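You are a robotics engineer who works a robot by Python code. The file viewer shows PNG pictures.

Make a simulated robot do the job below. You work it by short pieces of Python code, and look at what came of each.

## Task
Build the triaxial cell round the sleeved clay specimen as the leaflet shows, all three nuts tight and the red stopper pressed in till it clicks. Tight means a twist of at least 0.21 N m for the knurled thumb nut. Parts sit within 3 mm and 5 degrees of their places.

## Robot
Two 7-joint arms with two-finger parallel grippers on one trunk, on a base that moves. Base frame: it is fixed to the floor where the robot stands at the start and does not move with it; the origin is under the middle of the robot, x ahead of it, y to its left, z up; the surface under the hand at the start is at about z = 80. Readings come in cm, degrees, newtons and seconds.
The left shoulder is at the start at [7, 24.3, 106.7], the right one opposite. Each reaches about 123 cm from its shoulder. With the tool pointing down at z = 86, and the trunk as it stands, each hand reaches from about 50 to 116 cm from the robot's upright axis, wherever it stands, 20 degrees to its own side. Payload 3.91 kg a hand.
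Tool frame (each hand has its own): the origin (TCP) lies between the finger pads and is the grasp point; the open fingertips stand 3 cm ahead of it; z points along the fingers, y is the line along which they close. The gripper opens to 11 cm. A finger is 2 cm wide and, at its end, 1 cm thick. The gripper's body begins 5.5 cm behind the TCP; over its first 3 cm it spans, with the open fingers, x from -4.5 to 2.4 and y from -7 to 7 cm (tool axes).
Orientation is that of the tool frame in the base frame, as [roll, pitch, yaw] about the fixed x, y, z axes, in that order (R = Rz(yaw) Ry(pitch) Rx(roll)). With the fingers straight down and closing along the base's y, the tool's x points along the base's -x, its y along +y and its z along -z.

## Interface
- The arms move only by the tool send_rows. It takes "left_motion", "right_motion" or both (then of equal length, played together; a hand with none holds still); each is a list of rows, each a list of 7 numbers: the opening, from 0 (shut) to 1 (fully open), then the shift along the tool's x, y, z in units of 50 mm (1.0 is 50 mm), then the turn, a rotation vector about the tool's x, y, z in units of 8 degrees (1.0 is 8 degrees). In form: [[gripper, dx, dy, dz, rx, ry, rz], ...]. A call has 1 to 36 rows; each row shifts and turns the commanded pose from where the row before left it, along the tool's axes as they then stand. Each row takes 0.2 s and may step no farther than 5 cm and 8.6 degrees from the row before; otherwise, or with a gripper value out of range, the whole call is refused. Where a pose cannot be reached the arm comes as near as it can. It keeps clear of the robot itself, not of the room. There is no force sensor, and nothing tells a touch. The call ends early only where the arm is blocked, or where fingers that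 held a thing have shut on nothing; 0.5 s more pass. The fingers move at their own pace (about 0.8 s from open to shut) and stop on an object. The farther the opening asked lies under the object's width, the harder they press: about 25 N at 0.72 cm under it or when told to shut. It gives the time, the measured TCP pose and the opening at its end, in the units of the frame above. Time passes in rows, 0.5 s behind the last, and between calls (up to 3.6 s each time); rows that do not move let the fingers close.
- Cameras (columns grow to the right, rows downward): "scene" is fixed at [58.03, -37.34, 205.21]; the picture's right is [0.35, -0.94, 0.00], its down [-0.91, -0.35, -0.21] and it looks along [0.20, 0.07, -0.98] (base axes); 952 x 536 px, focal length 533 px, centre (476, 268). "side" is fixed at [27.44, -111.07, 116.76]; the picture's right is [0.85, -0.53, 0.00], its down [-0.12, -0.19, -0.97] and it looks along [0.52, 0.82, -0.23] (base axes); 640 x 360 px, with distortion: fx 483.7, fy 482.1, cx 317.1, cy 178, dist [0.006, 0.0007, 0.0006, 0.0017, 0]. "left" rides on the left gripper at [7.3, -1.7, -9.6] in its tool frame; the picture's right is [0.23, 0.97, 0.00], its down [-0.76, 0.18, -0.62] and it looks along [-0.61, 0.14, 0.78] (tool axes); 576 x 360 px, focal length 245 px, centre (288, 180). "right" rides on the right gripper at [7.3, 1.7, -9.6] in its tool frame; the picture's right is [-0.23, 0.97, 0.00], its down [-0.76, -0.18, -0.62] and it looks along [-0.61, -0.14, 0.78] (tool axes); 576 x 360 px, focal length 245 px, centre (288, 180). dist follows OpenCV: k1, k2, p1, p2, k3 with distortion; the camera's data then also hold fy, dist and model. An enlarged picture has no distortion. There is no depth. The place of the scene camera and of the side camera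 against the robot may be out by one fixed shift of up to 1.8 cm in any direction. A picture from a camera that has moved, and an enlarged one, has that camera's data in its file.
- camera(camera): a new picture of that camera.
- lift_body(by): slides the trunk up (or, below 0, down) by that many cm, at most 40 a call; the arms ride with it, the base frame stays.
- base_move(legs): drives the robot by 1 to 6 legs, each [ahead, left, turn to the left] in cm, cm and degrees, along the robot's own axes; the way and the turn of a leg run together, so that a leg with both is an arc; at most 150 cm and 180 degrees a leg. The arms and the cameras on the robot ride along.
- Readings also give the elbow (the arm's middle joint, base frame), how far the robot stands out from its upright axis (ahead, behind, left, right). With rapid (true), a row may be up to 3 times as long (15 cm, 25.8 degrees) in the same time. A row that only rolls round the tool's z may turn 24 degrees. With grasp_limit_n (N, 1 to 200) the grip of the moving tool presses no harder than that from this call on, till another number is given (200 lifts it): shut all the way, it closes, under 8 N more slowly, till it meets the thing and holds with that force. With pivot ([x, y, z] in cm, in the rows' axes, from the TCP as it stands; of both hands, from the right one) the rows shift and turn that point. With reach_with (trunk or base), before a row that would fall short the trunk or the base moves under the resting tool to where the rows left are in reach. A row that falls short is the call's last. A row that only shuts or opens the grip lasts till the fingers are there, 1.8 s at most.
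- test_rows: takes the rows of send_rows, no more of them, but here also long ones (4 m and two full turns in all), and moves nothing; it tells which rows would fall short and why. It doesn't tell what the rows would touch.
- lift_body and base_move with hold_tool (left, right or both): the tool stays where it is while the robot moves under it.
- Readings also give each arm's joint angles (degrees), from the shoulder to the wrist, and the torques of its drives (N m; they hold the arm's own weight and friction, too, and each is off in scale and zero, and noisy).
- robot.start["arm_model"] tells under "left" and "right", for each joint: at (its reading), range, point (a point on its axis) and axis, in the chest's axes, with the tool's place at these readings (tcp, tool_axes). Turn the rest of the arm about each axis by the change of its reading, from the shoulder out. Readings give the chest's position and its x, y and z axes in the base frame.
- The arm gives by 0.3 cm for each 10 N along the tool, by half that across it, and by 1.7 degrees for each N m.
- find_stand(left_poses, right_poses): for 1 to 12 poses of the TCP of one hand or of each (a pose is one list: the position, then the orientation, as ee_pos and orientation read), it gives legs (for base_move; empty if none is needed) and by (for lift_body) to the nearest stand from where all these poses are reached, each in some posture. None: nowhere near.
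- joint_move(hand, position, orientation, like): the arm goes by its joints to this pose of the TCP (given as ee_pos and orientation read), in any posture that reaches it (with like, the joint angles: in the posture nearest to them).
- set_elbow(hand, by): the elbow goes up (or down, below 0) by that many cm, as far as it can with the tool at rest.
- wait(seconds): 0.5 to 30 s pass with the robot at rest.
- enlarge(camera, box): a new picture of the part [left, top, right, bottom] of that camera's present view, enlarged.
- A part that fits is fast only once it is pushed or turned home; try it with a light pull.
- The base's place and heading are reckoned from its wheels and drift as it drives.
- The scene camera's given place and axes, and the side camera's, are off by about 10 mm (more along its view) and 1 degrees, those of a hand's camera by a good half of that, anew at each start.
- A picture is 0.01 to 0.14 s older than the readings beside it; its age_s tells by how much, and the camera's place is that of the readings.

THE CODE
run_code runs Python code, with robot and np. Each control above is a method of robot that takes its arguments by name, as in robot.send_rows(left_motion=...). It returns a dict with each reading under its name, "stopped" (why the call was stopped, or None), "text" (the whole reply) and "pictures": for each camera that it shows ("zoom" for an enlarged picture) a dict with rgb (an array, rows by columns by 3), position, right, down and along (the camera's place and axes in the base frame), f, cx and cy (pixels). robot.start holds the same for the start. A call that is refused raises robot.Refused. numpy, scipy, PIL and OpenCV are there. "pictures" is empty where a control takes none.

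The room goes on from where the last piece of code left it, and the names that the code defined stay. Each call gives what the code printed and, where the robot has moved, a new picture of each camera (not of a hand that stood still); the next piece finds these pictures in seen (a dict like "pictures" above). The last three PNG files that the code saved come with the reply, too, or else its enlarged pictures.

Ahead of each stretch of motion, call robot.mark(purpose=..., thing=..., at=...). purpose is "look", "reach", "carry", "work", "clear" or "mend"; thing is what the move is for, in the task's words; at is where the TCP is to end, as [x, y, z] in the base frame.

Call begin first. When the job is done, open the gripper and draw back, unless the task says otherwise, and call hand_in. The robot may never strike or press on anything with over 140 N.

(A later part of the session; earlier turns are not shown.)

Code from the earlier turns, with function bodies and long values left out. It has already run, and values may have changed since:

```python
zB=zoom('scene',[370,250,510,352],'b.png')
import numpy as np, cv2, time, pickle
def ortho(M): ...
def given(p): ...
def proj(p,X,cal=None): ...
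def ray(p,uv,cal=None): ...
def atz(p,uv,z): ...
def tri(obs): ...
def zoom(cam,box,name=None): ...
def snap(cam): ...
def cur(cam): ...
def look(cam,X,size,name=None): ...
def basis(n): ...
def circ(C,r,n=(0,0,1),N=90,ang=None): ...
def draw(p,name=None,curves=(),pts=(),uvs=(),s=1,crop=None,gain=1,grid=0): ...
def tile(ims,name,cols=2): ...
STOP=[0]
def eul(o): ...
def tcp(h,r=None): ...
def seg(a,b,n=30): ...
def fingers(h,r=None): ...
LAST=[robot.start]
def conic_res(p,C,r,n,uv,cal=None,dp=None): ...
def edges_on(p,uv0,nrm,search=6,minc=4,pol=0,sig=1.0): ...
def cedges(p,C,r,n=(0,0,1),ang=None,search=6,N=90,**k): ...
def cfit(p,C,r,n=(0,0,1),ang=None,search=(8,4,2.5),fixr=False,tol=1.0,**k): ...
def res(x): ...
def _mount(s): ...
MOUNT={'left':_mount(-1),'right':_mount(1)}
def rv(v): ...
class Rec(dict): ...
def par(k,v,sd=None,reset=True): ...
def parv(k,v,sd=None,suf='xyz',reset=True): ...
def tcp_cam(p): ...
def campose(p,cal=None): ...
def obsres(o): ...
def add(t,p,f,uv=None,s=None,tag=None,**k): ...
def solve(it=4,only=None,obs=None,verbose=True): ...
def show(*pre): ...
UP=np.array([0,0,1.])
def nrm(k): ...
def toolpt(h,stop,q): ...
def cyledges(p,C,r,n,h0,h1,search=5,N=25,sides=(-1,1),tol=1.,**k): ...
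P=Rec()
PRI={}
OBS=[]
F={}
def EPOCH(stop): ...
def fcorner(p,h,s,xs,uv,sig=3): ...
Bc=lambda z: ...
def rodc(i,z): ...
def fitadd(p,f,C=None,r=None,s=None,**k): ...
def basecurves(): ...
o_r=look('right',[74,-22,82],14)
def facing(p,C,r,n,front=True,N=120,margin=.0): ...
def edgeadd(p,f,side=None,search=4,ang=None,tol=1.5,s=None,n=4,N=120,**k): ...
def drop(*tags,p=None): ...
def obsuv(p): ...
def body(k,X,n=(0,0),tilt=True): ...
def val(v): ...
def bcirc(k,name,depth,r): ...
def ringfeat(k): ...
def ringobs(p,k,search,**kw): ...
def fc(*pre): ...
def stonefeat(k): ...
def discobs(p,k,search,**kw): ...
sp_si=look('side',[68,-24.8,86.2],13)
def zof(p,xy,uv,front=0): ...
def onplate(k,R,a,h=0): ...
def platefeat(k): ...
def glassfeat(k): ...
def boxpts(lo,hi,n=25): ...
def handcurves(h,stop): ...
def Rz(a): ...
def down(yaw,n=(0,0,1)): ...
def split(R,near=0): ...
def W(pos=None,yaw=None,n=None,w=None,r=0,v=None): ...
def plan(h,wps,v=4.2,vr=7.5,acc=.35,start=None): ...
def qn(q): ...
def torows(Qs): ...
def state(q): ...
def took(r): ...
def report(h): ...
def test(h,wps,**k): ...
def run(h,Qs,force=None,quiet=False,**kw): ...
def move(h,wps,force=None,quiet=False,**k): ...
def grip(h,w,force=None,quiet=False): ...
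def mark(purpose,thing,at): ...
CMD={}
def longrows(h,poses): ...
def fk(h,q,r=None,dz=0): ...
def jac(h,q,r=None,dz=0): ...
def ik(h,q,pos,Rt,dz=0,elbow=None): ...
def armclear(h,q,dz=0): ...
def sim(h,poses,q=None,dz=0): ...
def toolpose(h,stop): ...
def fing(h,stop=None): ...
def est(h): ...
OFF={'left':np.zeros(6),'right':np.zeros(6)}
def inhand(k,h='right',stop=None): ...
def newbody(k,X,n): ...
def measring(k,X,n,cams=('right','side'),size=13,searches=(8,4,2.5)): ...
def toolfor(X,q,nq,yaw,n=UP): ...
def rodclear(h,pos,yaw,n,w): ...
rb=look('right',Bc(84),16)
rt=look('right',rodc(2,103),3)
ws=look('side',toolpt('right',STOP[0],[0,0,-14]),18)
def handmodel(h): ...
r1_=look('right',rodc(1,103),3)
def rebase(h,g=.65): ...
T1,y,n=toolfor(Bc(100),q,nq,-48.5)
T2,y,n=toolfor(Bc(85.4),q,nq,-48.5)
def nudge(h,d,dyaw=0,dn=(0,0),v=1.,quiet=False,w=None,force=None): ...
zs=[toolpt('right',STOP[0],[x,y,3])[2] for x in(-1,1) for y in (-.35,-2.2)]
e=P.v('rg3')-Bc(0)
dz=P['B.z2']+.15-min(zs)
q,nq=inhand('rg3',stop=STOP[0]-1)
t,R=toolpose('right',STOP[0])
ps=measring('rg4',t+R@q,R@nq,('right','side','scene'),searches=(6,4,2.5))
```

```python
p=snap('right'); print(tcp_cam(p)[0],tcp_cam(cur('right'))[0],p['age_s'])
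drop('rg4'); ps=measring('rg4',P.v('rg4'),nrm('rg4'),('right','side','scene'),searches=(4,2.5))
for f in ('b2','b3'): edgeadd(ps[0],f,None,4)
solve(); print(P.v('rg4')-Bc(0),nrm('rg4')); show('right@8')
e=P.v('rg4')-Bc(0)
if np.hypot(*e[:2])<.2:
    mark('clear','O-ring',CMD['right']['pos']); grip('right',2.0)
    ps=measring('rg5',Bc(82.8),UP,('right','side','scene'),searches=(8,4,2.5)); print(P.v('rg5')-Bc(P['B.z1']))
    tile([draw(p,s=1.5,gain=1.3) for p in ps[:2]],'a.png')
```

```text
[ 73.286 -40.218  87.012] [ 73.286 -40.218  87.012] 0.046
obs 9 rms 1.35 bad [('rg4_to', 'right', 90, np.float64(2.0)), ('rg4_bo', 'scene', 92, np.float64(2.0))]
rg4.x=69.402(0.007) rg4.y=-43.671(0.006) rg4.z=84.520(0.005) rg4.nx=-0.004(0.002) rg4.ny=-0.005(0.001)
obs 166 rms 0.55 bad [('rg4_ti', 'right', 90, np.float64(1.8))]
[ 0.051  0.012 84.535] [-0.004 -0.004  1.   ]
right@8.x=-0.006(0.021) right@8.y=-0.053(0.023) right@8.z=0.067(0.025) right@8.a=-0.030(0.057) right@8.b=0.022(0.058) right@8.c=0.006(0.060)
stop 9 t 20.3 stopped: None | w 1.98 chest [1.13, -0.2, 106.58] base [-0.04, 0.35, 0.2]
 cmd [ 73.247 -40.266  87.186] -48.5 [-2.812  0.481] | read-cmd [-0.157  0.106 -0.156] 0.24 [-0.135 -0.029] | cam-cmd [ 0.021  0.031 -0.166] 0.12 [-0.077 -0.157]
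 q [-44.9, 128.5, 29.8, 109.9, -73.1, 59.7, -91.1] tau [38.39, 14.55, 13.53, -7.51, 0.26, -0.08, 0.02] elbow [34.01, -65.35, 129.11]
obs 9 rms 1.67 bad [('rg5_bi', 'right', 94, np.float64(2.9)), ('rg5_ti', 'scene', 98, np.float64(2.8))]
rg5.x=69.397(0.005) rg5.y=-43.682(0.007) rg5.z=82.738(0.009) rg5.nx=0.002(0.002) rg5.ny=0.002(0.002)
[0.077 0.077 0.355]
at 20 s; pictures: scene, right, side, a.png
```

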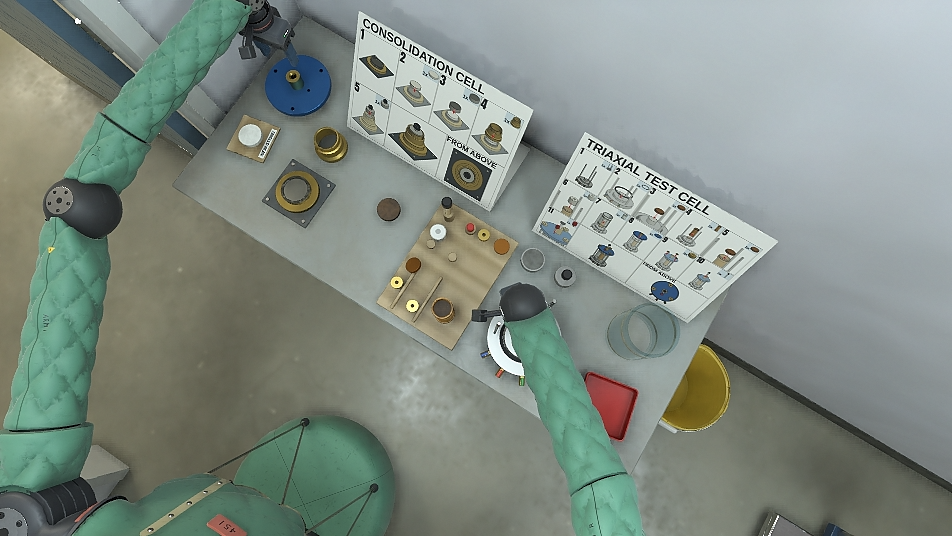

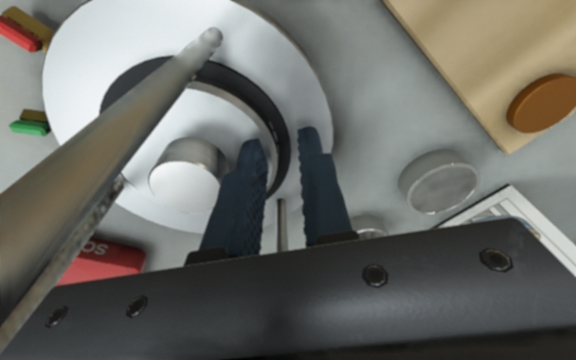

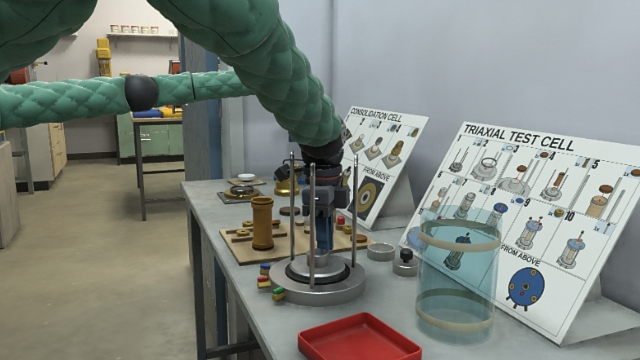

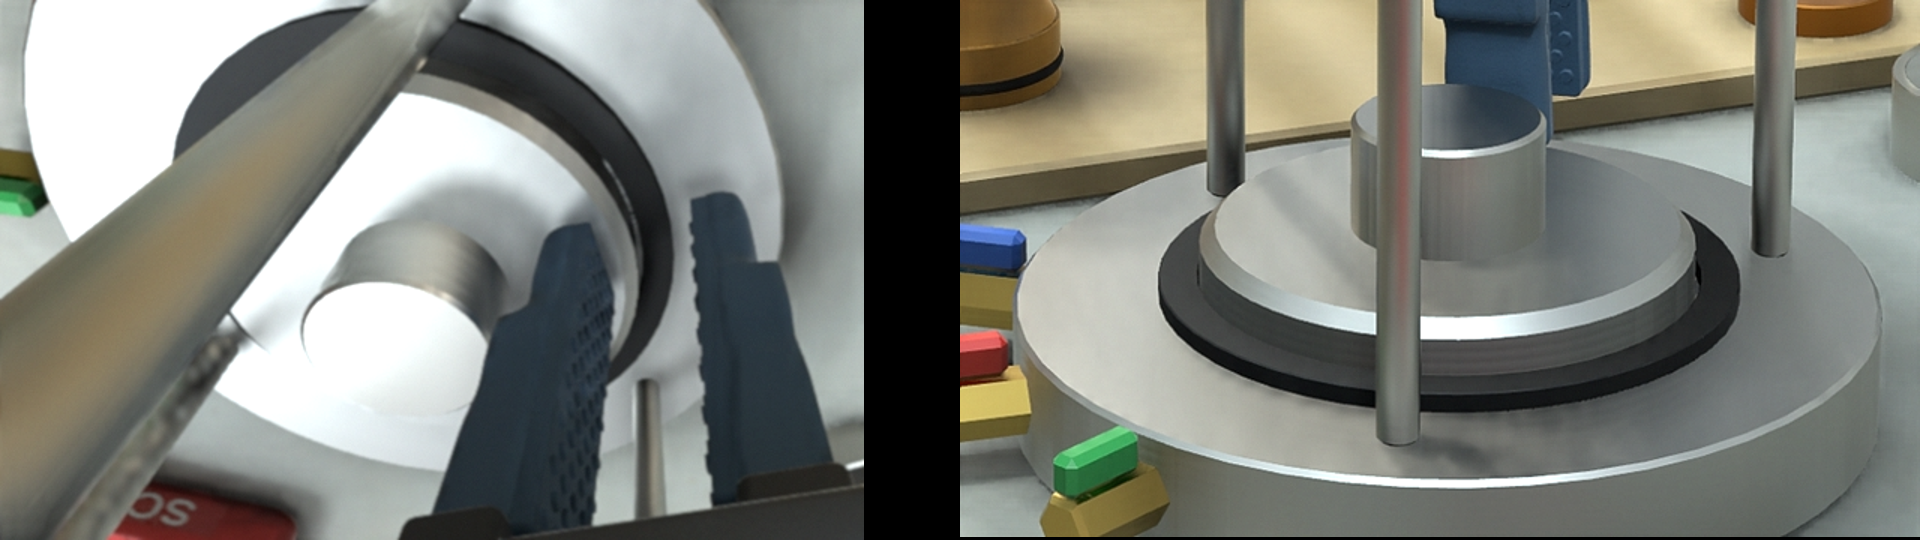

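```python
drop('rg4','rg5'); solve()
n=nrm('stB'); yawB=np.degrees(np.arctan2(n[1],n[0]))-180; G=P.v('stB')+n*(3-.6); print(n,yawB,G)
c=CMD['right']['pos']
wp=[W([c[0],c[1],103],r=4.5),W(G+n*15,yawB,n,w=4.9,r=8),W(G+n*3.5)]
r=test('right',wp+[W(G)])
if 'every row' in r['text']:
    mark('reach','lower porous stone',G); move('right',wp)
    rb=look('right',P.v('stB'),7); discobs(rb,'stB',10); sb=look('side',P.v('stB')+[0,0,2],10)
    solve(); print(inhand('stB')); show('stB')
    tile([draw(p,s=1.5,gain=1.3,curves=fc('stB')) for p in (rb,sb)],'a.png')
```

```text
obs 157 rms 0.52 bad []
[0.082 0.431 0.899] -100.81847915977023 [ 76.059 -12.555  84.6  ]
18 rows: right hand would fall short: row 12, 13, 14 (row 12: joint 1, 2 at its end (1 is at the shoulder); short by 4.0 cm and 7.0 degrees; another posture of the arm reaches the last pose; with reach_with the robot looks for a place from which the rows are in reach)
at 20 s; pictures: scene, side
```

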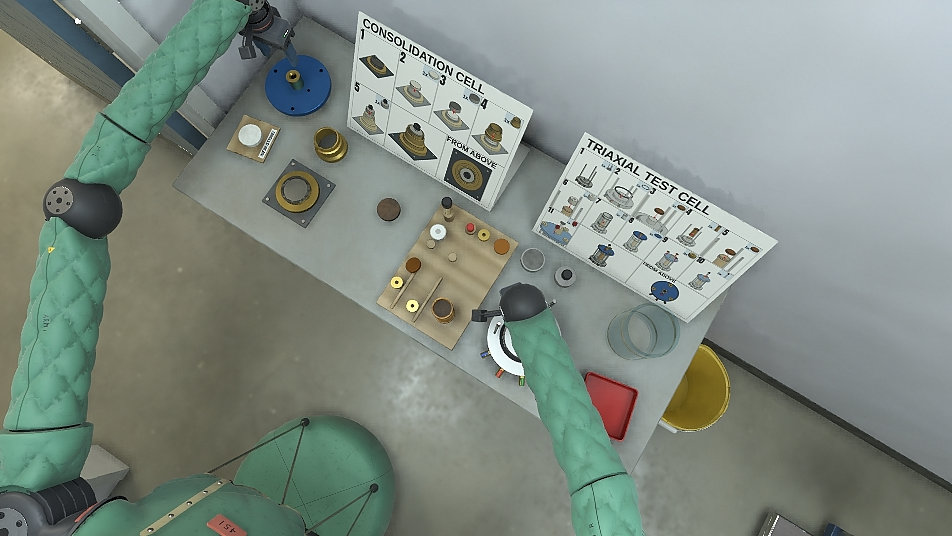

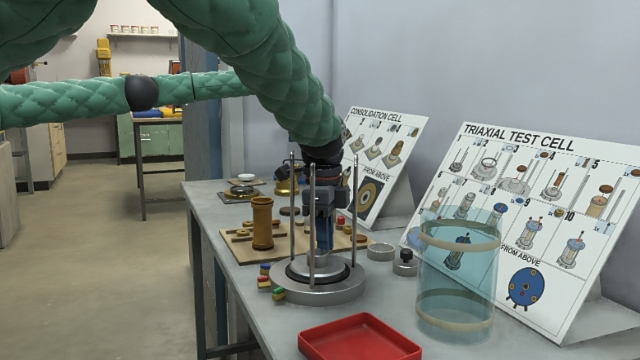

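```python
yw=-55; G=P.v('stA')+[0,0,3-.58]-down(yw)[:,0]*.15; print(G)
c=CMD['right']['pos']
wp=[W([c[0],c[1],103],r=4.5),W([G[0],G[1],101],yw,UP,w=5.0,r=7),W(G+[0,0,3.5])]
r=test('right',wp+[W(G)])
sim('right',[np.r_[G+[0,0,3.5],yw],np.r_[G,yw]])
if 'every row' in r['text']:
    mark('reach','lower porous stone',G); move('right',wp)
    print('clear',armclear('right',LAST[0]['right_joint angles'])); sim('right',[np.r_[G,yw]])
    rb=look('right',P.v('stA')+[0,1.5,0],8); discobs(rb,'stA',10); sb=look('side',Bc(104),25); fitadd(rb,'n3_h',pol=1,N=40,search=(8,3))
    solve(); print(inhand('stA')); show('stA')
    tile([draw(p,s=1.5,gain=1.3,curves=fc('stA')) for p in (rb,sb)],'a.png')
```

```text
[ 87.768 -31.487  84.18 ]
15 rows: every row is in reach
[ 87.768 -31.487  87.68  -55.   ] q [-59. 145.  39.  87. -60.  63. -92.] elbow [ 48. -53. 128.] clear 7.0
[ 87.768 -31.487  84.18  -55.   ] q [-61. 145.  39.  86. -61.  61. -92.] elbow [ 49. -53. 126.] clear 4.9
stop 10 t 24.4 stopped: None | w 5.07 chest [1.29, -0.07, 106.55] base [-0.04, 0.35, 0.2]
 cmd [ 87.768 -31.487  87.68 ] -55.0 [0. 0.] | read-cmd [ 0.292  0.107 -0.2  ] -0.1 [0.05  0.278] | cam-cmd [ 0.283 -0.047 -0.258] -0.14 [0.046 0.285]
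 q [-57.4, 145.3, 37.8, 87.9, -59.4, 62.2, -91.7] tau [52.44, 7.37, 13.01, -9.81, 0.14, -0.07, -0.05] elbow [47.03, -53.29, 128.99]
clear 7.515142030272681
[ 87.768 -31.487  84.18  -55.   ] q [-61. 145.  38.  87. -60.  60. -92.] elbow [ 49. -53. 127.] clear 5.1
n3_h right d [-0.042  0.009  0.   ] r 0.449 (0.443) n 40
obs 160 rms 0.52 bad []
(array([ 0.351, -0.27 ,  5.67 ]), array([-0.004, -0.003, -1.   ]))
stA.x=87.670(0.023) stA.y=-31.362(0.020) stA.z=81.767(0.067) stA.nx=0.000(0.000) stA.ny=-0.000(0.000)
at 24 s; pictures: scene, right, side, a.png
```

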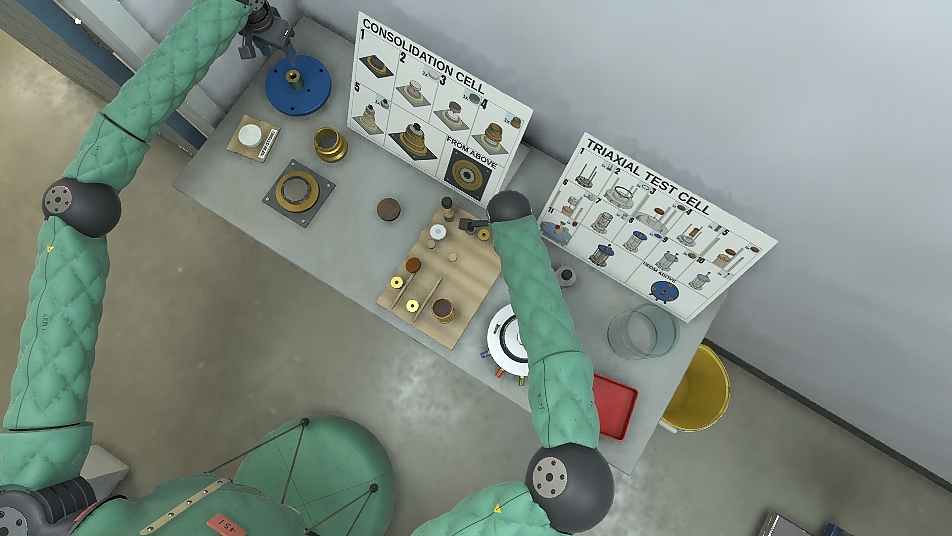

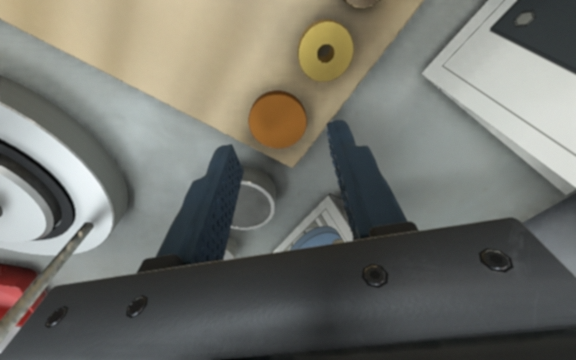

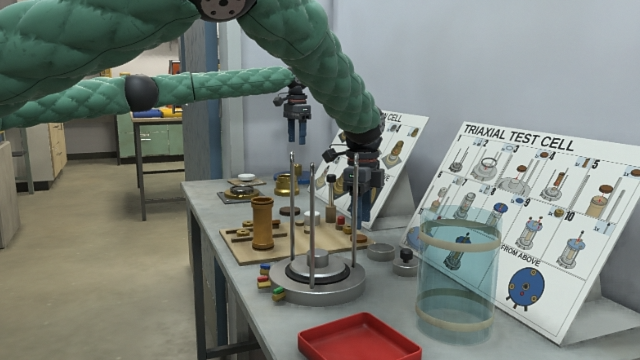

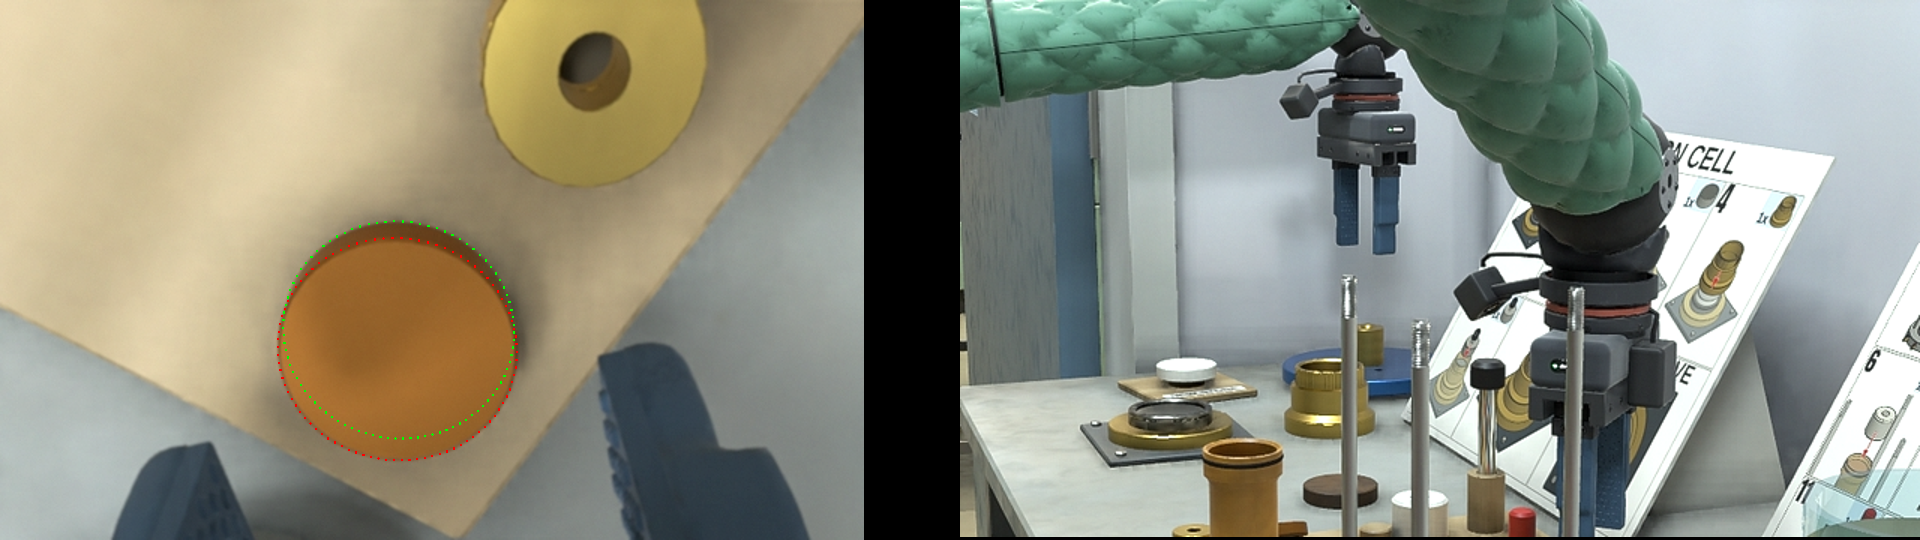

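```python
rebase('right',.7)
G=P.v('stA')+[0,0,3-.56]-down(yw)[:,0]*.15
move('right',[W(G,yw,UP)],v=1.5)
rb=look('right',P.v('stA'),6); discobs(rb,'stA',12); solve(only=['right@%d'%STOP[0]]); q,nq=inhand('stA'); print(q,nq)
lib8=r'''
def handkeys(): return ['%s@%d.'%(h,STOP[0]) for h in ('left','right')]
def measure(k,X,n,feat,obsf,cams,sizes,searches=(8,4,2.5),extra=None,sdn=.1):
    newbody(k,X,n); feat(k); PRI[k+'.nx']=(P[k+'.nx'],sdn); PRI[k+'.ny']=(P[k+'.ny'],sdn)
    for c in 'xyz': PRI[k+'.'+c]=(P[k+'.'+c],.5)
    ps=[look(c,X,s) if isinstance(c,str) else c for c,s in zip(cams,sizes)]
    for s in searches:
        drop('',p=ps)
        for p in ps:
            obsf(p,k,s)
            if extra: extra(p,s)
        solve(only=[k+'.']+handkeys(),verbose=s==searches[-1])
    OBS[:]=[o for o in OBS if not(any(o['p'] is p for p in ps) and o.get('e',0)>2.5)]
    solve(only=[k+'.']+handkeys(),verbose=False)
    show(k+'.'); return ps
def held(h,q,nq):
    cur(h); t,R=toolpose(h,STOP[0]); return t+R@q,R@nq
'''
exec(lib8)
if abs(q[1])<.3 and 2.25<q[2]<2.62:
    grip('right',0,force=15)
    ps=measure('sa1',P.v('stA'),UP,stonefeat,discobs,('right','side'),(6,6)); print(inhand('sa1'))
    tile([draw(p,s=1.5,gain=1.3,curves=fc('sa1')) for p in ps],'a.png')
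```

```text
err [ 0.328  0.021 -0.243 -0.133  0.037  0.289] offset in all [ 0.04   0.069  0.047 -0.078 -0.007  0.071]
stop 11 t 26.1 stopped: None | w 5.07 chest [1.3, -0.1, 106.55] base [-0.04, 0.35, 0.2]
 cmd [ 87.756 -31.484  84.207] -55.0 [0. 0.] | read-cmd [-0.206 -0.046  0.093] 0.1 [ 0.254 -0.188] | cam-cmd [-0.217 -0.068  0.059] 0.19 [ 0.231 -0.109]
 q [-59.0, 145.1, 37.1, 88.6, -60.2, 59.8, -91.5] tau [52.94, 6.63, 12.54, -9.33, 0.19, -0.14, -0.05] elbow [47.46, -52.9, 127.7]
obs 2 rms 0.44 bad []
[0.051 0.248 2.535] [ 0.004 -0.002 -1.   ]
stop 12 t 27.1 stopped: None | w 3.6 chest [1.3, -0.07, 106.55] base [-0.04, 0.35, 0.2]
 cmd [ 87.756 -31.484  84.207] -55.0 [0. 0.] | read-cmd [-0.246  0.014  0.053] 0.3 [-0.082 -0.058] | cam-cmd [-0.235  0.092  0.101] 0.15 [-0.105 -0.063]
 q [-58.9, 145.2, 37.0, 88.8, -60.4, 59.5, -91.2] tau [52.64, 7.62, 12.62, -8.89, 0.25, 0.05, 0.04] elbow [47.53, -53.42, 127.66]
obs 4 rms 0.85 bad []
sa1.x=87.519(0.029) sa1.y=-31.415(0.035) sa1.z=81.742(0.019) sa1.nx=-0.011(0.010) sa1.ny=-0.004(0.009)
(array([-0.003, -0.003,  2.575]), array([ 0.003, -0.009, -1.   ]))
at 27 s; pictures: scene, right, side, a.png
```

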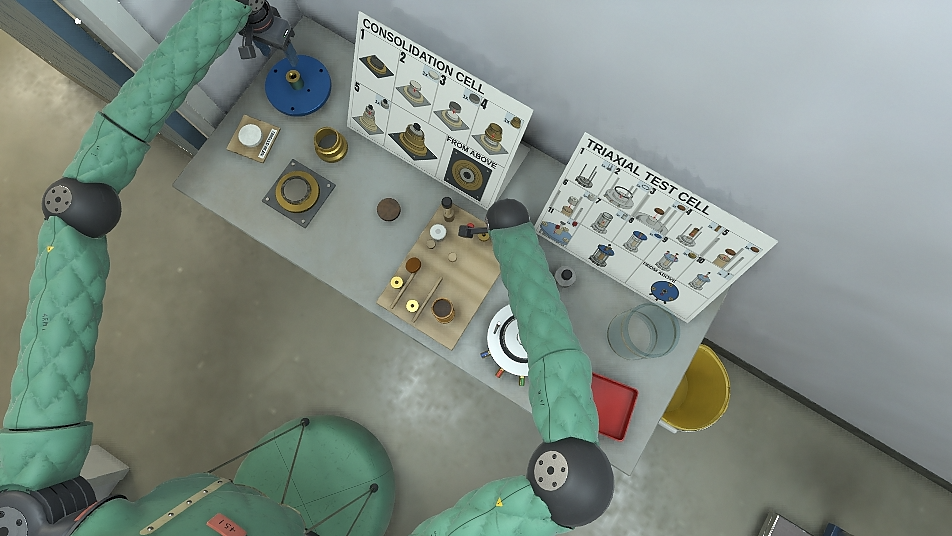

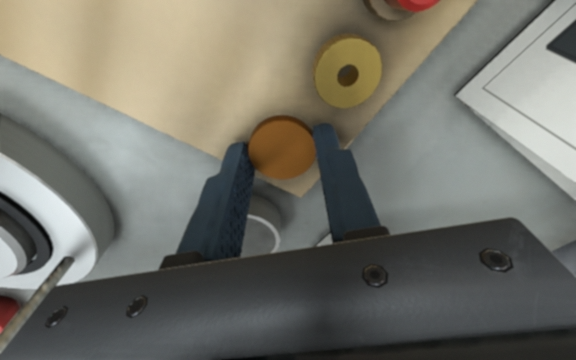

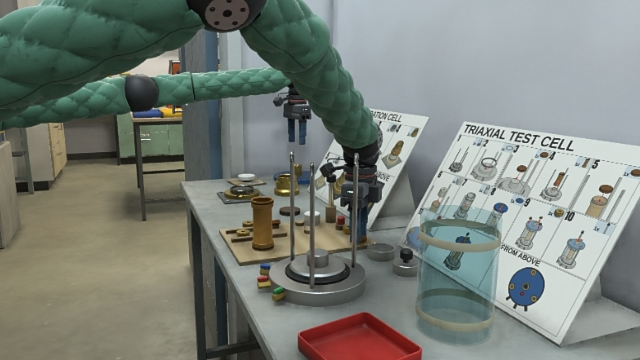

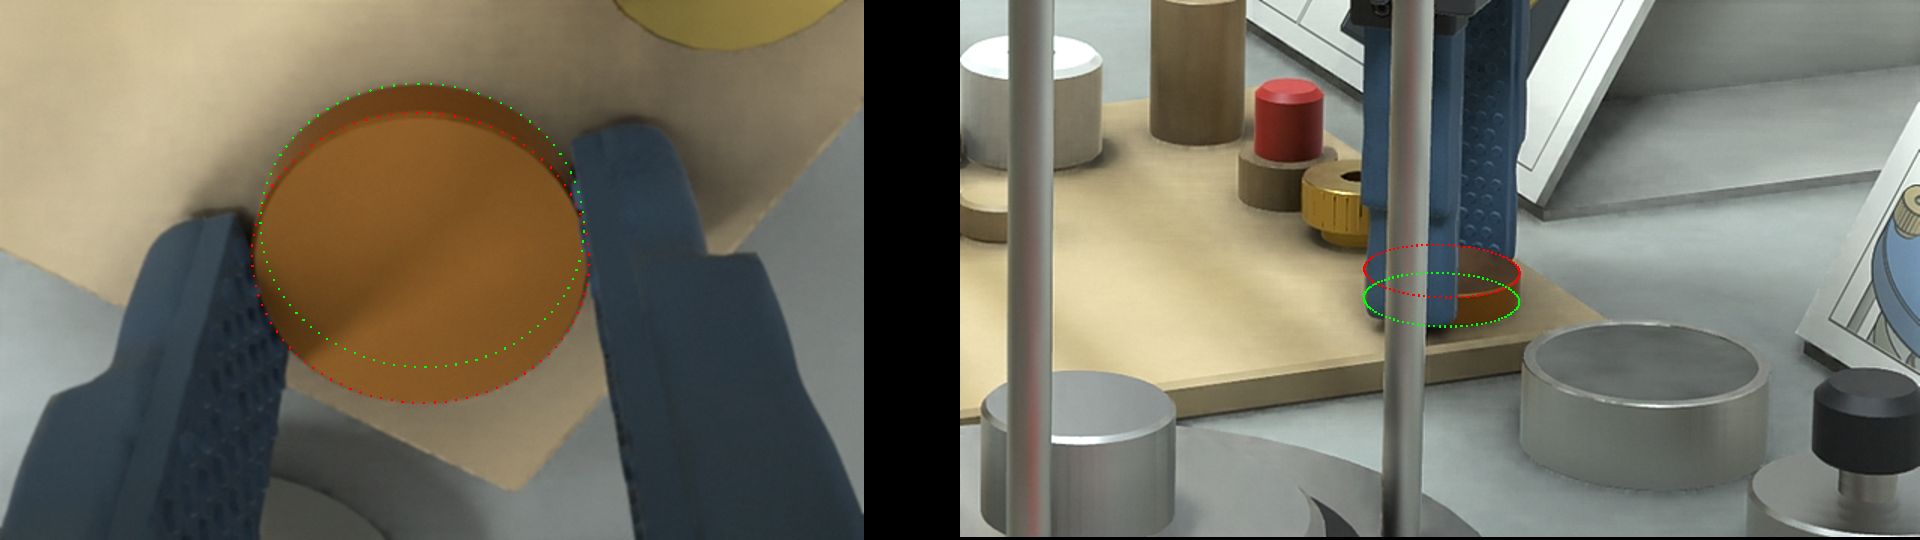

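```python
def setoff(h,o):
    c=CMD[h]; d=np.array(o,float)-OFF[h]; OFF[h]=np.array(o,float); c.update(state(np.r_[np.r_[c['pos'],c['yaw'],np.degrees(c['n'][:2])]+d,c['w']]))
setoff('right',[-.2,.07,.12,0.05,0,0])
q,nq=inhand('sa1'); yw=P['B.th']
T=Bc(P['B.z3']+.8+.9)-down(yw)@q; print(rodclear('right',T-[0,0,1],yw,UP,5))
c=CMD['right']['pos']
wp=[W(c+[0,0,3],v=2,r=1),W([c[0]-1,c[1]-.7,108.5],-45,r=9),W([T[0],T[1],108],yw,r=4),W(T,v=3)]
r=test('right',wp)
def basex(p,s):
    if p['cam'] in MOUNT:
        edgeadd(p,'b1',None,s);edgeadd(p,'b2',None,s)
if 'every row' in r['text']:
    mark('carry','lower porous stone',T-[0,0,.9]); move('right',wp)
    ps=measure('sa2',*held('right',q,nq),stonefeat,discobs,('right','side'),(12,6),extra=basex); print(inhand('sa2'),P.v('sa2')-Bc(P['B.z3']+.78))
    tile([draw(p,s=1.5,gain=1.3,curves=fc('sa2','b1','b2','b3')) for p in ps],'a.png')
```

```text
{'body': 0.54, 'motor': 1.91, 'flange': 2.8, 'cam': 3.84, 'fing': 2.33}
19 rows: every row is in reach
stop 13 t 31.4 stopped: None | w 3.6 chest [1.09, -0.19, 106.62] base [-0.04, 0.35, 0.2]
 cmd [ 69.313 -43.748  90.256] -14.71 [ 0.007 -0.071] | read-cmd [ 0.037  0.028 -0.156] -0.19 [-0.181 -0.194] | cam-cmd [ 0.106  0.027 -0.189] -0.25 [-0.134 -0.228]
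 q [-43.4, 119.2, 34.8, 112.3, -74.9, 70.5, -126.6] tau [35.65, 16.78, 15.09, -5.92, 0.38, 0.07, 0.04] elbow [28.5, -70.31, 125.09]
obs 6 rms 1.3 bad [('sa2_b', 'right', 110, np.float64(2.0))]
sa2.x=69.359(0.013) sa2.y=-43.687(0.015) sa2.z=87.517(0.012) sa2.nx=0.016(0.010) sa2.ny=-0.024(0.007)
(array([0.003, 0.004, 2.561]), array([-0.022, -0.013, -1.   ])) [0.045 0.064 0.757]
at 31 s; pictures: scene, right, side, a.png
```

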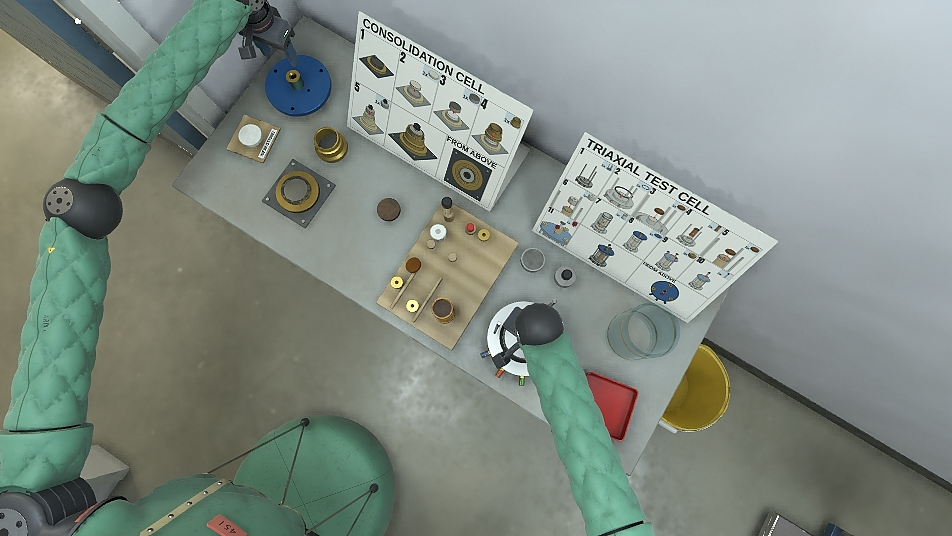

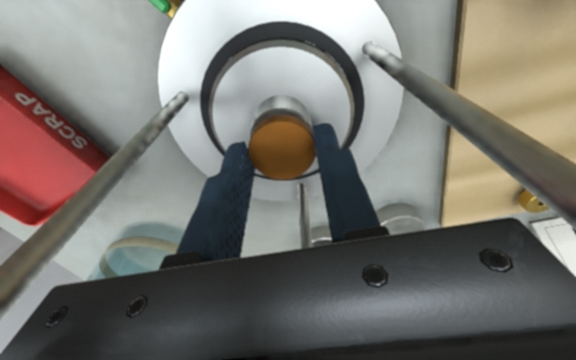

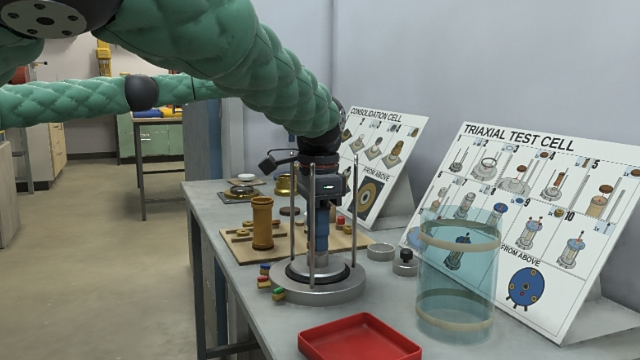

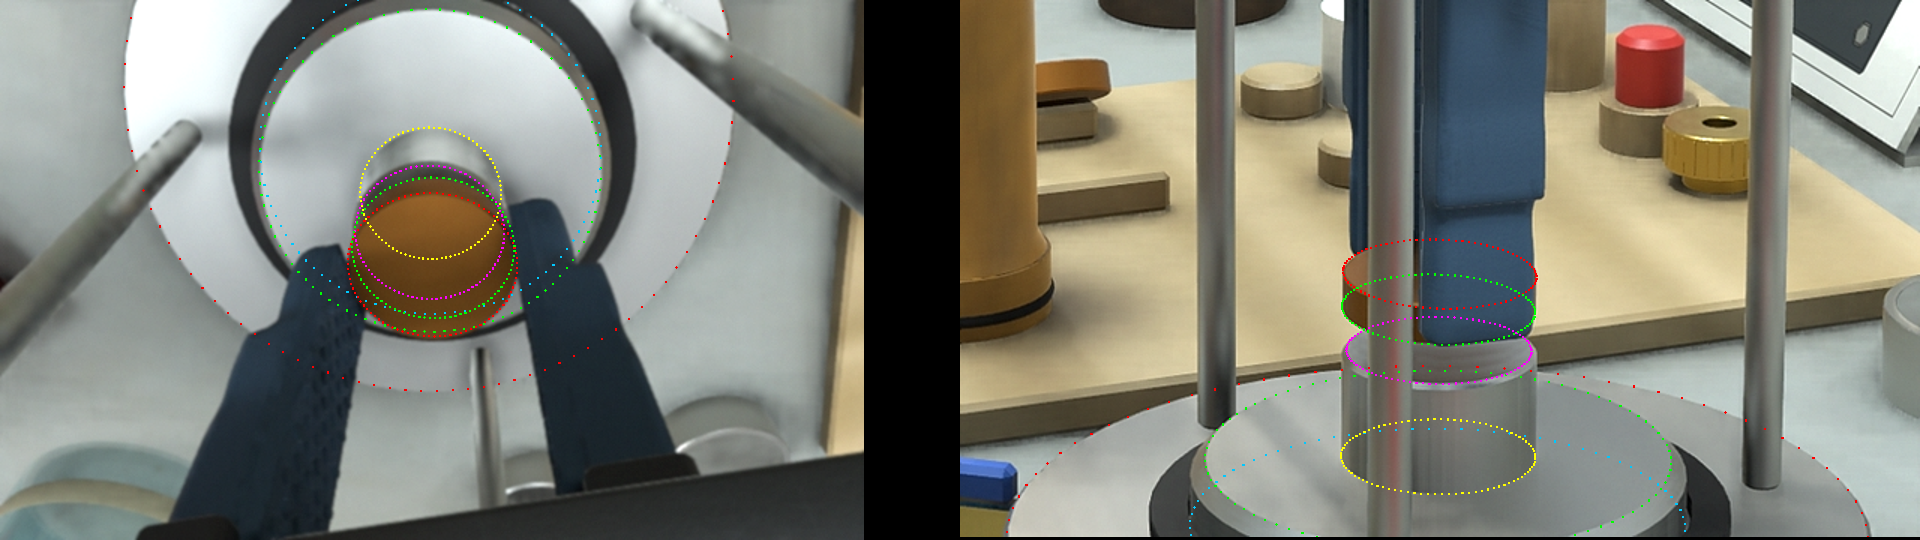

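```python
drop('sa2'); solve()
nudge('right',[-.03,-.04,-.76])
ps=measure('sa3',*held('right',q,nq),stonefeat,discobs,('right','side'),(12,6),extra=basex,sdn=.005,searches=(6,3,2)); print(inhand('sa3'),P.v('sa3')-Bc(P['B.z3']+.78), held('right',q,nq)[0]-Bc(P['B.z3']+.78))
tile([draw(ps[0],s=3,gain=1.3,crop=(180,60,400,240)),draw(ps[1],s=4,gain=1.3,crop=(220,140,420,280))],'a.png')
```

```text
obs 168 rms 0.53 bad []
stop 14 t 32.2 stopped: None | w 3.6 chest [1.1, -0.19, 106.62] base [-0.04, 0.35, 0.2]
 cmd [ 69.283 -43.788  89.496] -14.71 [ 0.007 -0.071] | read-cmd [ 0.117 -0.052 -0.166] -0.19 [-0.181 -0.194] | cam-cmd [ 0.143 -0.128 -0.024] -0.25 [-0.113 -0.26 ]
 q [-43.9, 119.3, 34.6, 112.2, -75.2, 69.9, -126.6] tau [35.22, 15.87, 14.77, -5.66, 0.17, -0.05, -0.02] elbow [28.74, -70.53, 124.98]
obs 6 rms 1.59 bad [('sa3_t', 'right', 114, np.float64(2.2)), ('sa3_t', 'side', 116, np.float64(2.3))]
sa3.x=69.358(0.013) sa3.y=-43.814(0.014) sa3.z=86.816(0.012) sa3.nx=-0.011(0.005) sa3.ny=-0.016(0.004)
(array([ 0.078, -0.035,  2.581]), array([ 0.007, -0.012, -1.   ])) [ 0.037 -0.058  0.057] [ 0.123 -0.048  0.063]
at 32 s; pictures: scene, right, side, a.png
```

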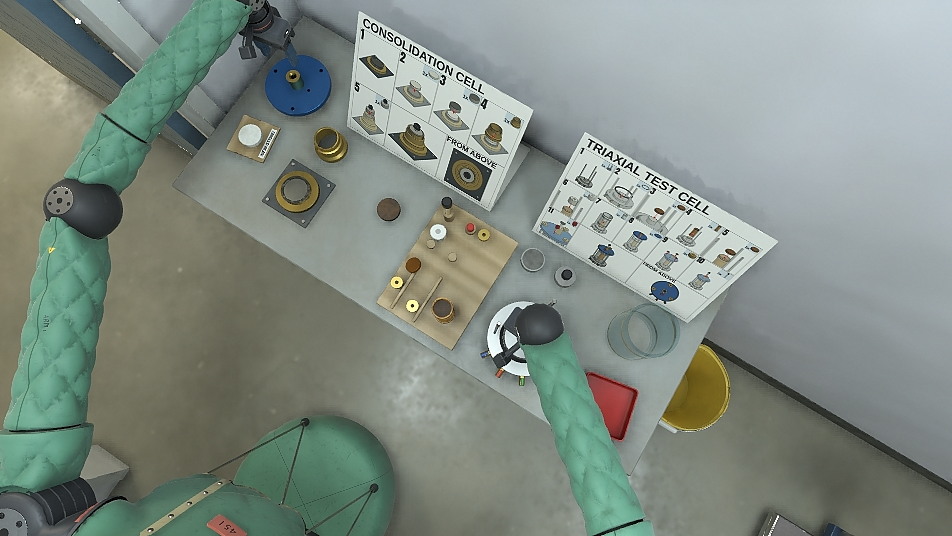

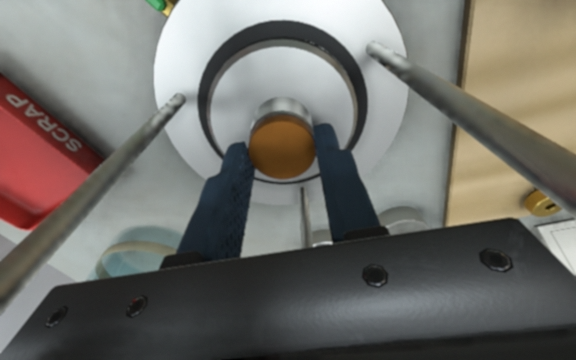

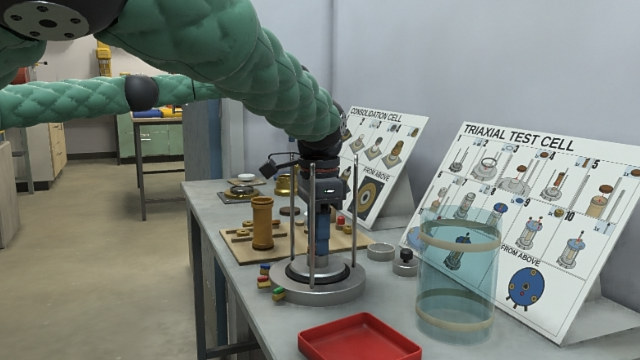

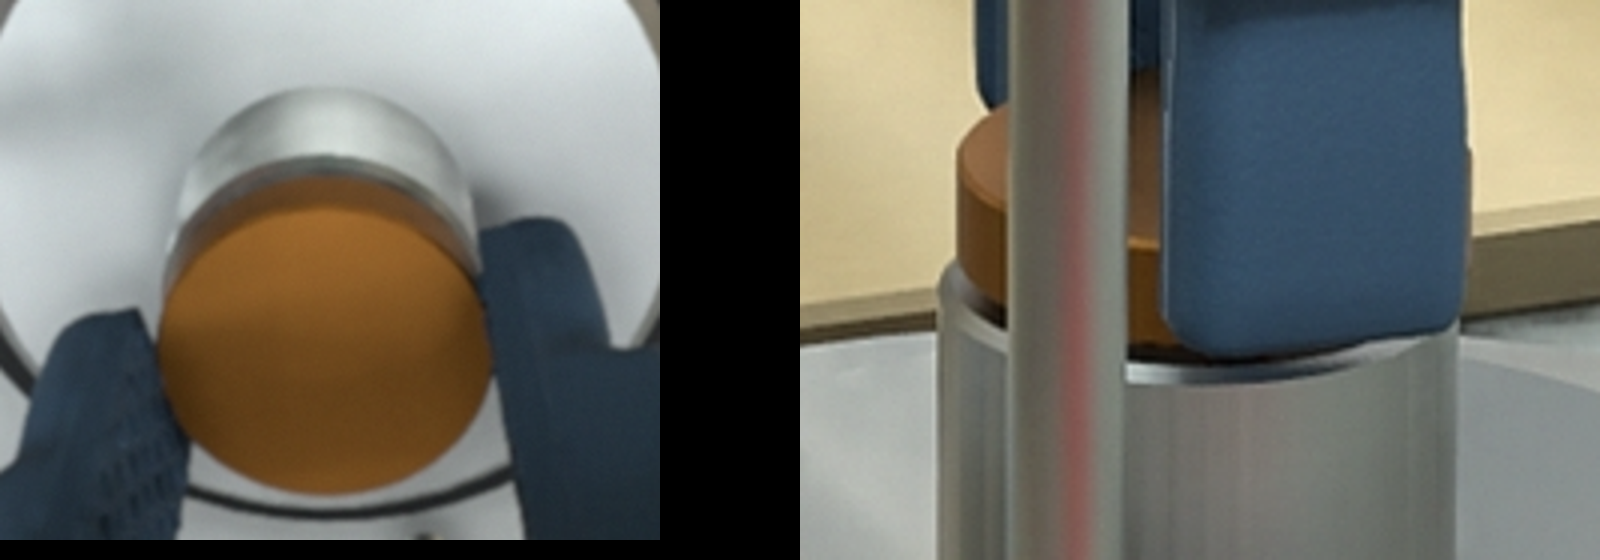

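```python
drop('sa3')
def fixhand(h,fs,X,size,searches=(6,3)):
    p=look(h,X,size)
    for s in searches:
        drop('',p=[p])
        for f in fs: edgeadd(p,f,None,s) if isinstance(f,str) else edgeadd(p,f[0],f[1],s,**(f[2] if len(f)>2 else {}))
        solve(only=handkeys(),verbose=s==searches[-1])
    return p
nudge('right',[-.10,.035,-.04])
p1=fixhand('right',['b1','b2'],Bc(85),13); print(held('right',q,nq)[0]-Bc(P['B.z3']+.78)); p2=look('side',Bc(86.8),6)
tile([draw(p1,s=3,gain=1.3,crop=(180,100,400,280)),draw(p2,s=4,gain=1.3,crop=(220,140,420,280))],'a.png')
```

```text
stop 15 t 32.6 stopped: None | w 3.6 chest [1.09, -0.18, 106.62] base [-0.04, 0.35, 0.2]
 cmd [ 69.183 -43.753  89.456] -14.71 [ 0.007 -0.071] | read-cmd [ 0.057 -0.027 -0.326] -0.19 [-0.181 -0.194] | cam-cmd [ 0.091 -0.026 -0.037] -0.26 [-0.105 -0.304]
 q [-43.9, 119.2, 34.5, 112.4, -75.3, 69.8, -126.4] tau [35.29, 16.2, 15.21, -6.69, 0.19, -0.01, -0.03] elbow [29.05, -70.49, 124.67]
obs 2 rms 0.68 bad []
[-0.043  0.016 -0.046]
at 33 s; pictures: scene, side, a.png
```

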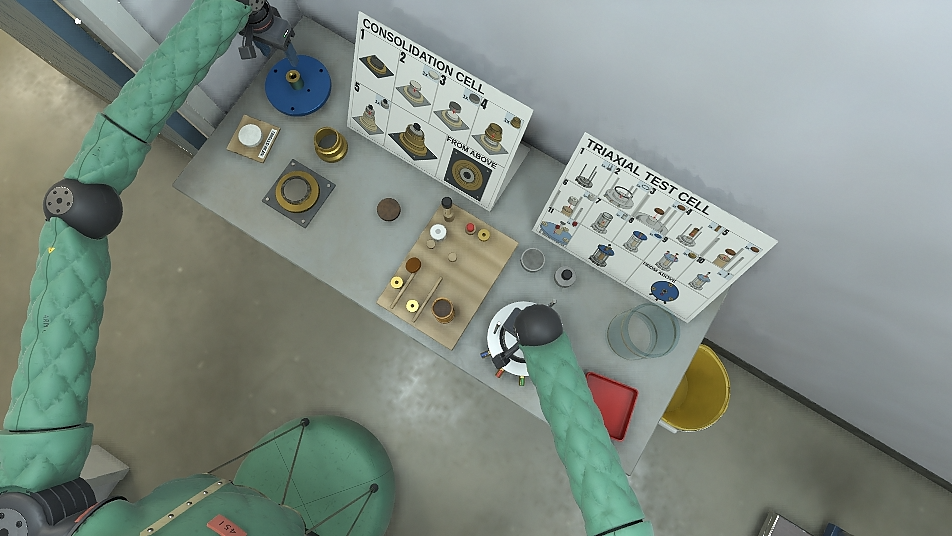

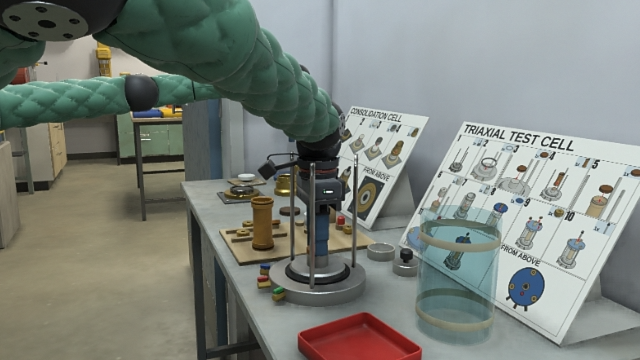

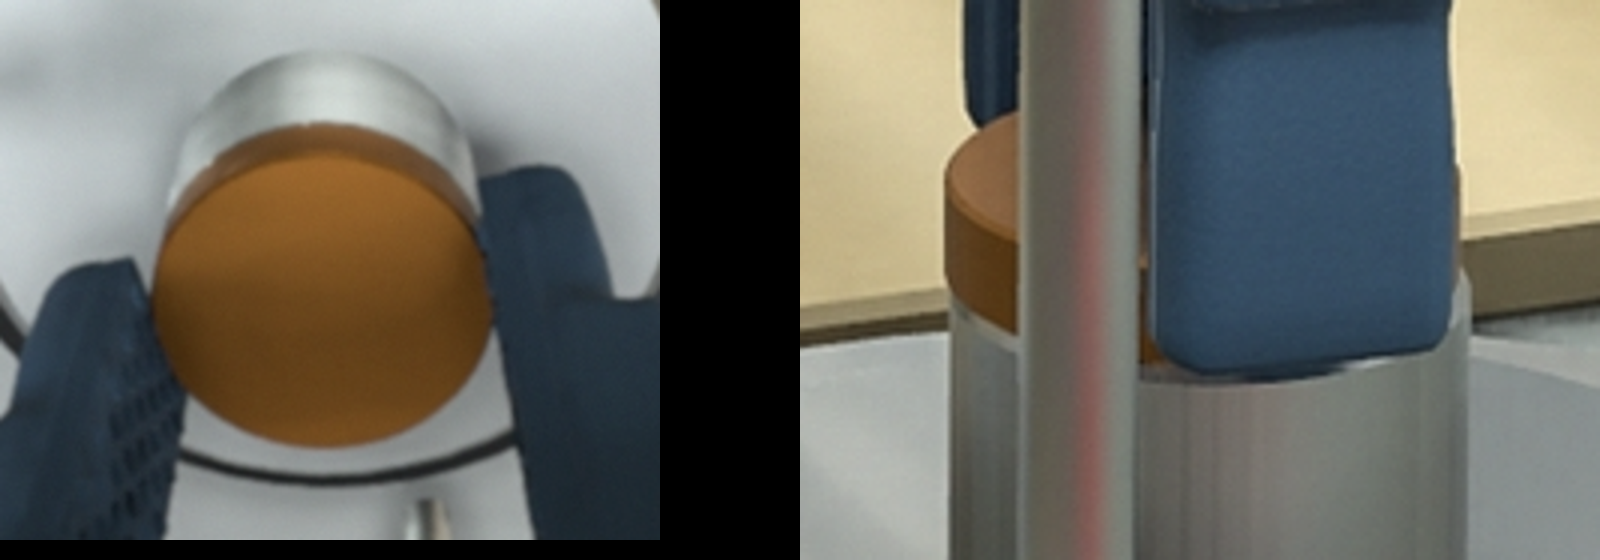

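```python
par('SP.ri',1.97,.05);par('SP.ro',2.25,.03);par('SP.h',10.35,.1);par('SP.rb',1.96,.03);par('SP.rk',2.32,.05);par('SP.k',.6,.2)
def specfeat(k):
    bcirc(k,'_ti',0,'SP.ri');bcirc(k,'_to',0.02,'SP.ro');bcirc(k,'_bo','SP.h','SP.ro');bcirc(k,'_ax',5.2,'SP.rb')
def specobs(p,k,s):
    if p['cam']=='side':
        edgeadd(p,k+'_to','back',s); edgeadd(p,k+'_bo',None,s,ang=facing(p,*F[k+'_bo'](),margin=.3)); edgeadd(p,k+'_ti',None,s,pol=1)
        add('cyl',p,k+'_ax',cyledges(p,*F[k+'_ax'](),-3,3,s),n=8)
    else: edgeadd(p,k+'_ti',None,s,pol=1)
body('sp',[68.0,-24.77,91.36],tilt=False); specfeat('sp')
for s in (5,3):
    drop('sp_')
    for p in (zB,sp_si,o_r): specobs(p,'sp',s)
    solve(only=['sp.','SP.'])
show('sp.','SP.')
mark('clear','lower porous stone',CMD['right']['pos']+[0,0,18]); grip('right',5.0,quiet=True)
G=P.v('sp')+[0,0,-.1]; c=CMD['right']['pos']
wp=[W([c[0],c[1],108.5],r=3.5),W([G[0],G[1],108.5],w=5.9,r=6),W(G+[0,0,4.5],n=UP)]
r=test('right',wp+[W(G)])
if 'every row' in r['text']:
    mark('reach','sleeved clay specimen',G); move('right',wp)
    p1=look('right',P.v('sp'),7); specobs(p1,'sp',10); solve(); print(inhand('sp')); show('sp.','SP.')
    ps=measure('sa4',Bc(86.76),UP,stonefeat,discobs,('side',),(6,),sdn=.001,searches=(4,2)); print(P.v('sa4')-Bc(P['B.z3']))
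    tile([draw(p1,s=1.5,curves=fc('sp_')),draw(ps[0],s=4,gain=1.3,crop=(220,140,420,280)),draw(sp_si,s=1.5,curves=fc('sp_'))],'a.png')
```

```text
obs 6 rms 2.77 bad [('sp_ti', 'scene', 1, np.float64(3.7)), ('sp_to', 'side', 36, np.float64(4.8)), ('sp_ti', 'side', 36, np.float64(2.6))]
obs 6 rms 1.77 bad [('sp_to', 'side', 36, np.float64(3.3)), ('sp_ti', 'side', 36, np.float64(2.4))]
sp.x=68.023(0.010) sp.y=-24.747(0.015) sp.z=91.290(0.014) sp.nx=-0.000(0.000) sp.ny=0.000(0.000)
SP.ri=1.940(0.007) SP.ro=2.283(0.023) SP.h=10.270(0.020) SP.rb=1.952(0.008) SP.rk=2.320(-1.000) SP.k=0.600(-1.000)
16 rows: every row is in reach
stop 17 t 36.8 stopped: None | w 5.82 chest [1.22, 0.03, 106.49] base [-0.04, 0.35, 0.2]
 cmd [ 68.023 -24.747  95.69 ] -14.71 [0. 0.] | read-cmd [-0.153 -0.043 -0.04 ] -0.09 [ 0.097 -0.026] | cam-cmd [-0.195 -0.134  0.013] -0.12 [ 0.103 -0.086]
 q [-43.7, 135.2, 41.8, 117.7, -66.5, 66.5, -110.7] tau [39.08, 11.21, 13.86, -8.3, 0.26, 0.09, -0.02] elbow [36.73, -60.29, 133.66]
obs 179 rms 0.61 bad [('sp_to', 'side', 36, np.float64(3.1)), ('sp_ti', 'side', 36, np.float64(2.5))]
(array([-0.095,  0.2  ,  4.411]), array([ 0.002,  0.001, -1.   ]))
sp.x=68.021(0.020) sp.y=-24.736(0.021) sp.z=91.284(0.064) sp.nx=-0.000(0.000) sp.ny=0.000(0.000)
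SP.ri=1.943(0.006) SP.ro=2.283(0.022) SP.h=10.282(0.022) SP.rb=1.953(0.008) SP.rk=2.320(-1.000) SP.k=0.600(-1.000)
obs 3 rms 0.48 bad []
sa4.x=69.215(0.150) sa4.y=-43.796(0.235) sa4.z=86.769(0.106) sa4.nx=-0.000(0.001) sa4.ny=-0.000(0.001)
[-0.099 -0.034  0.792]
at 37 s; pictures: scene, right, side, a.png
```

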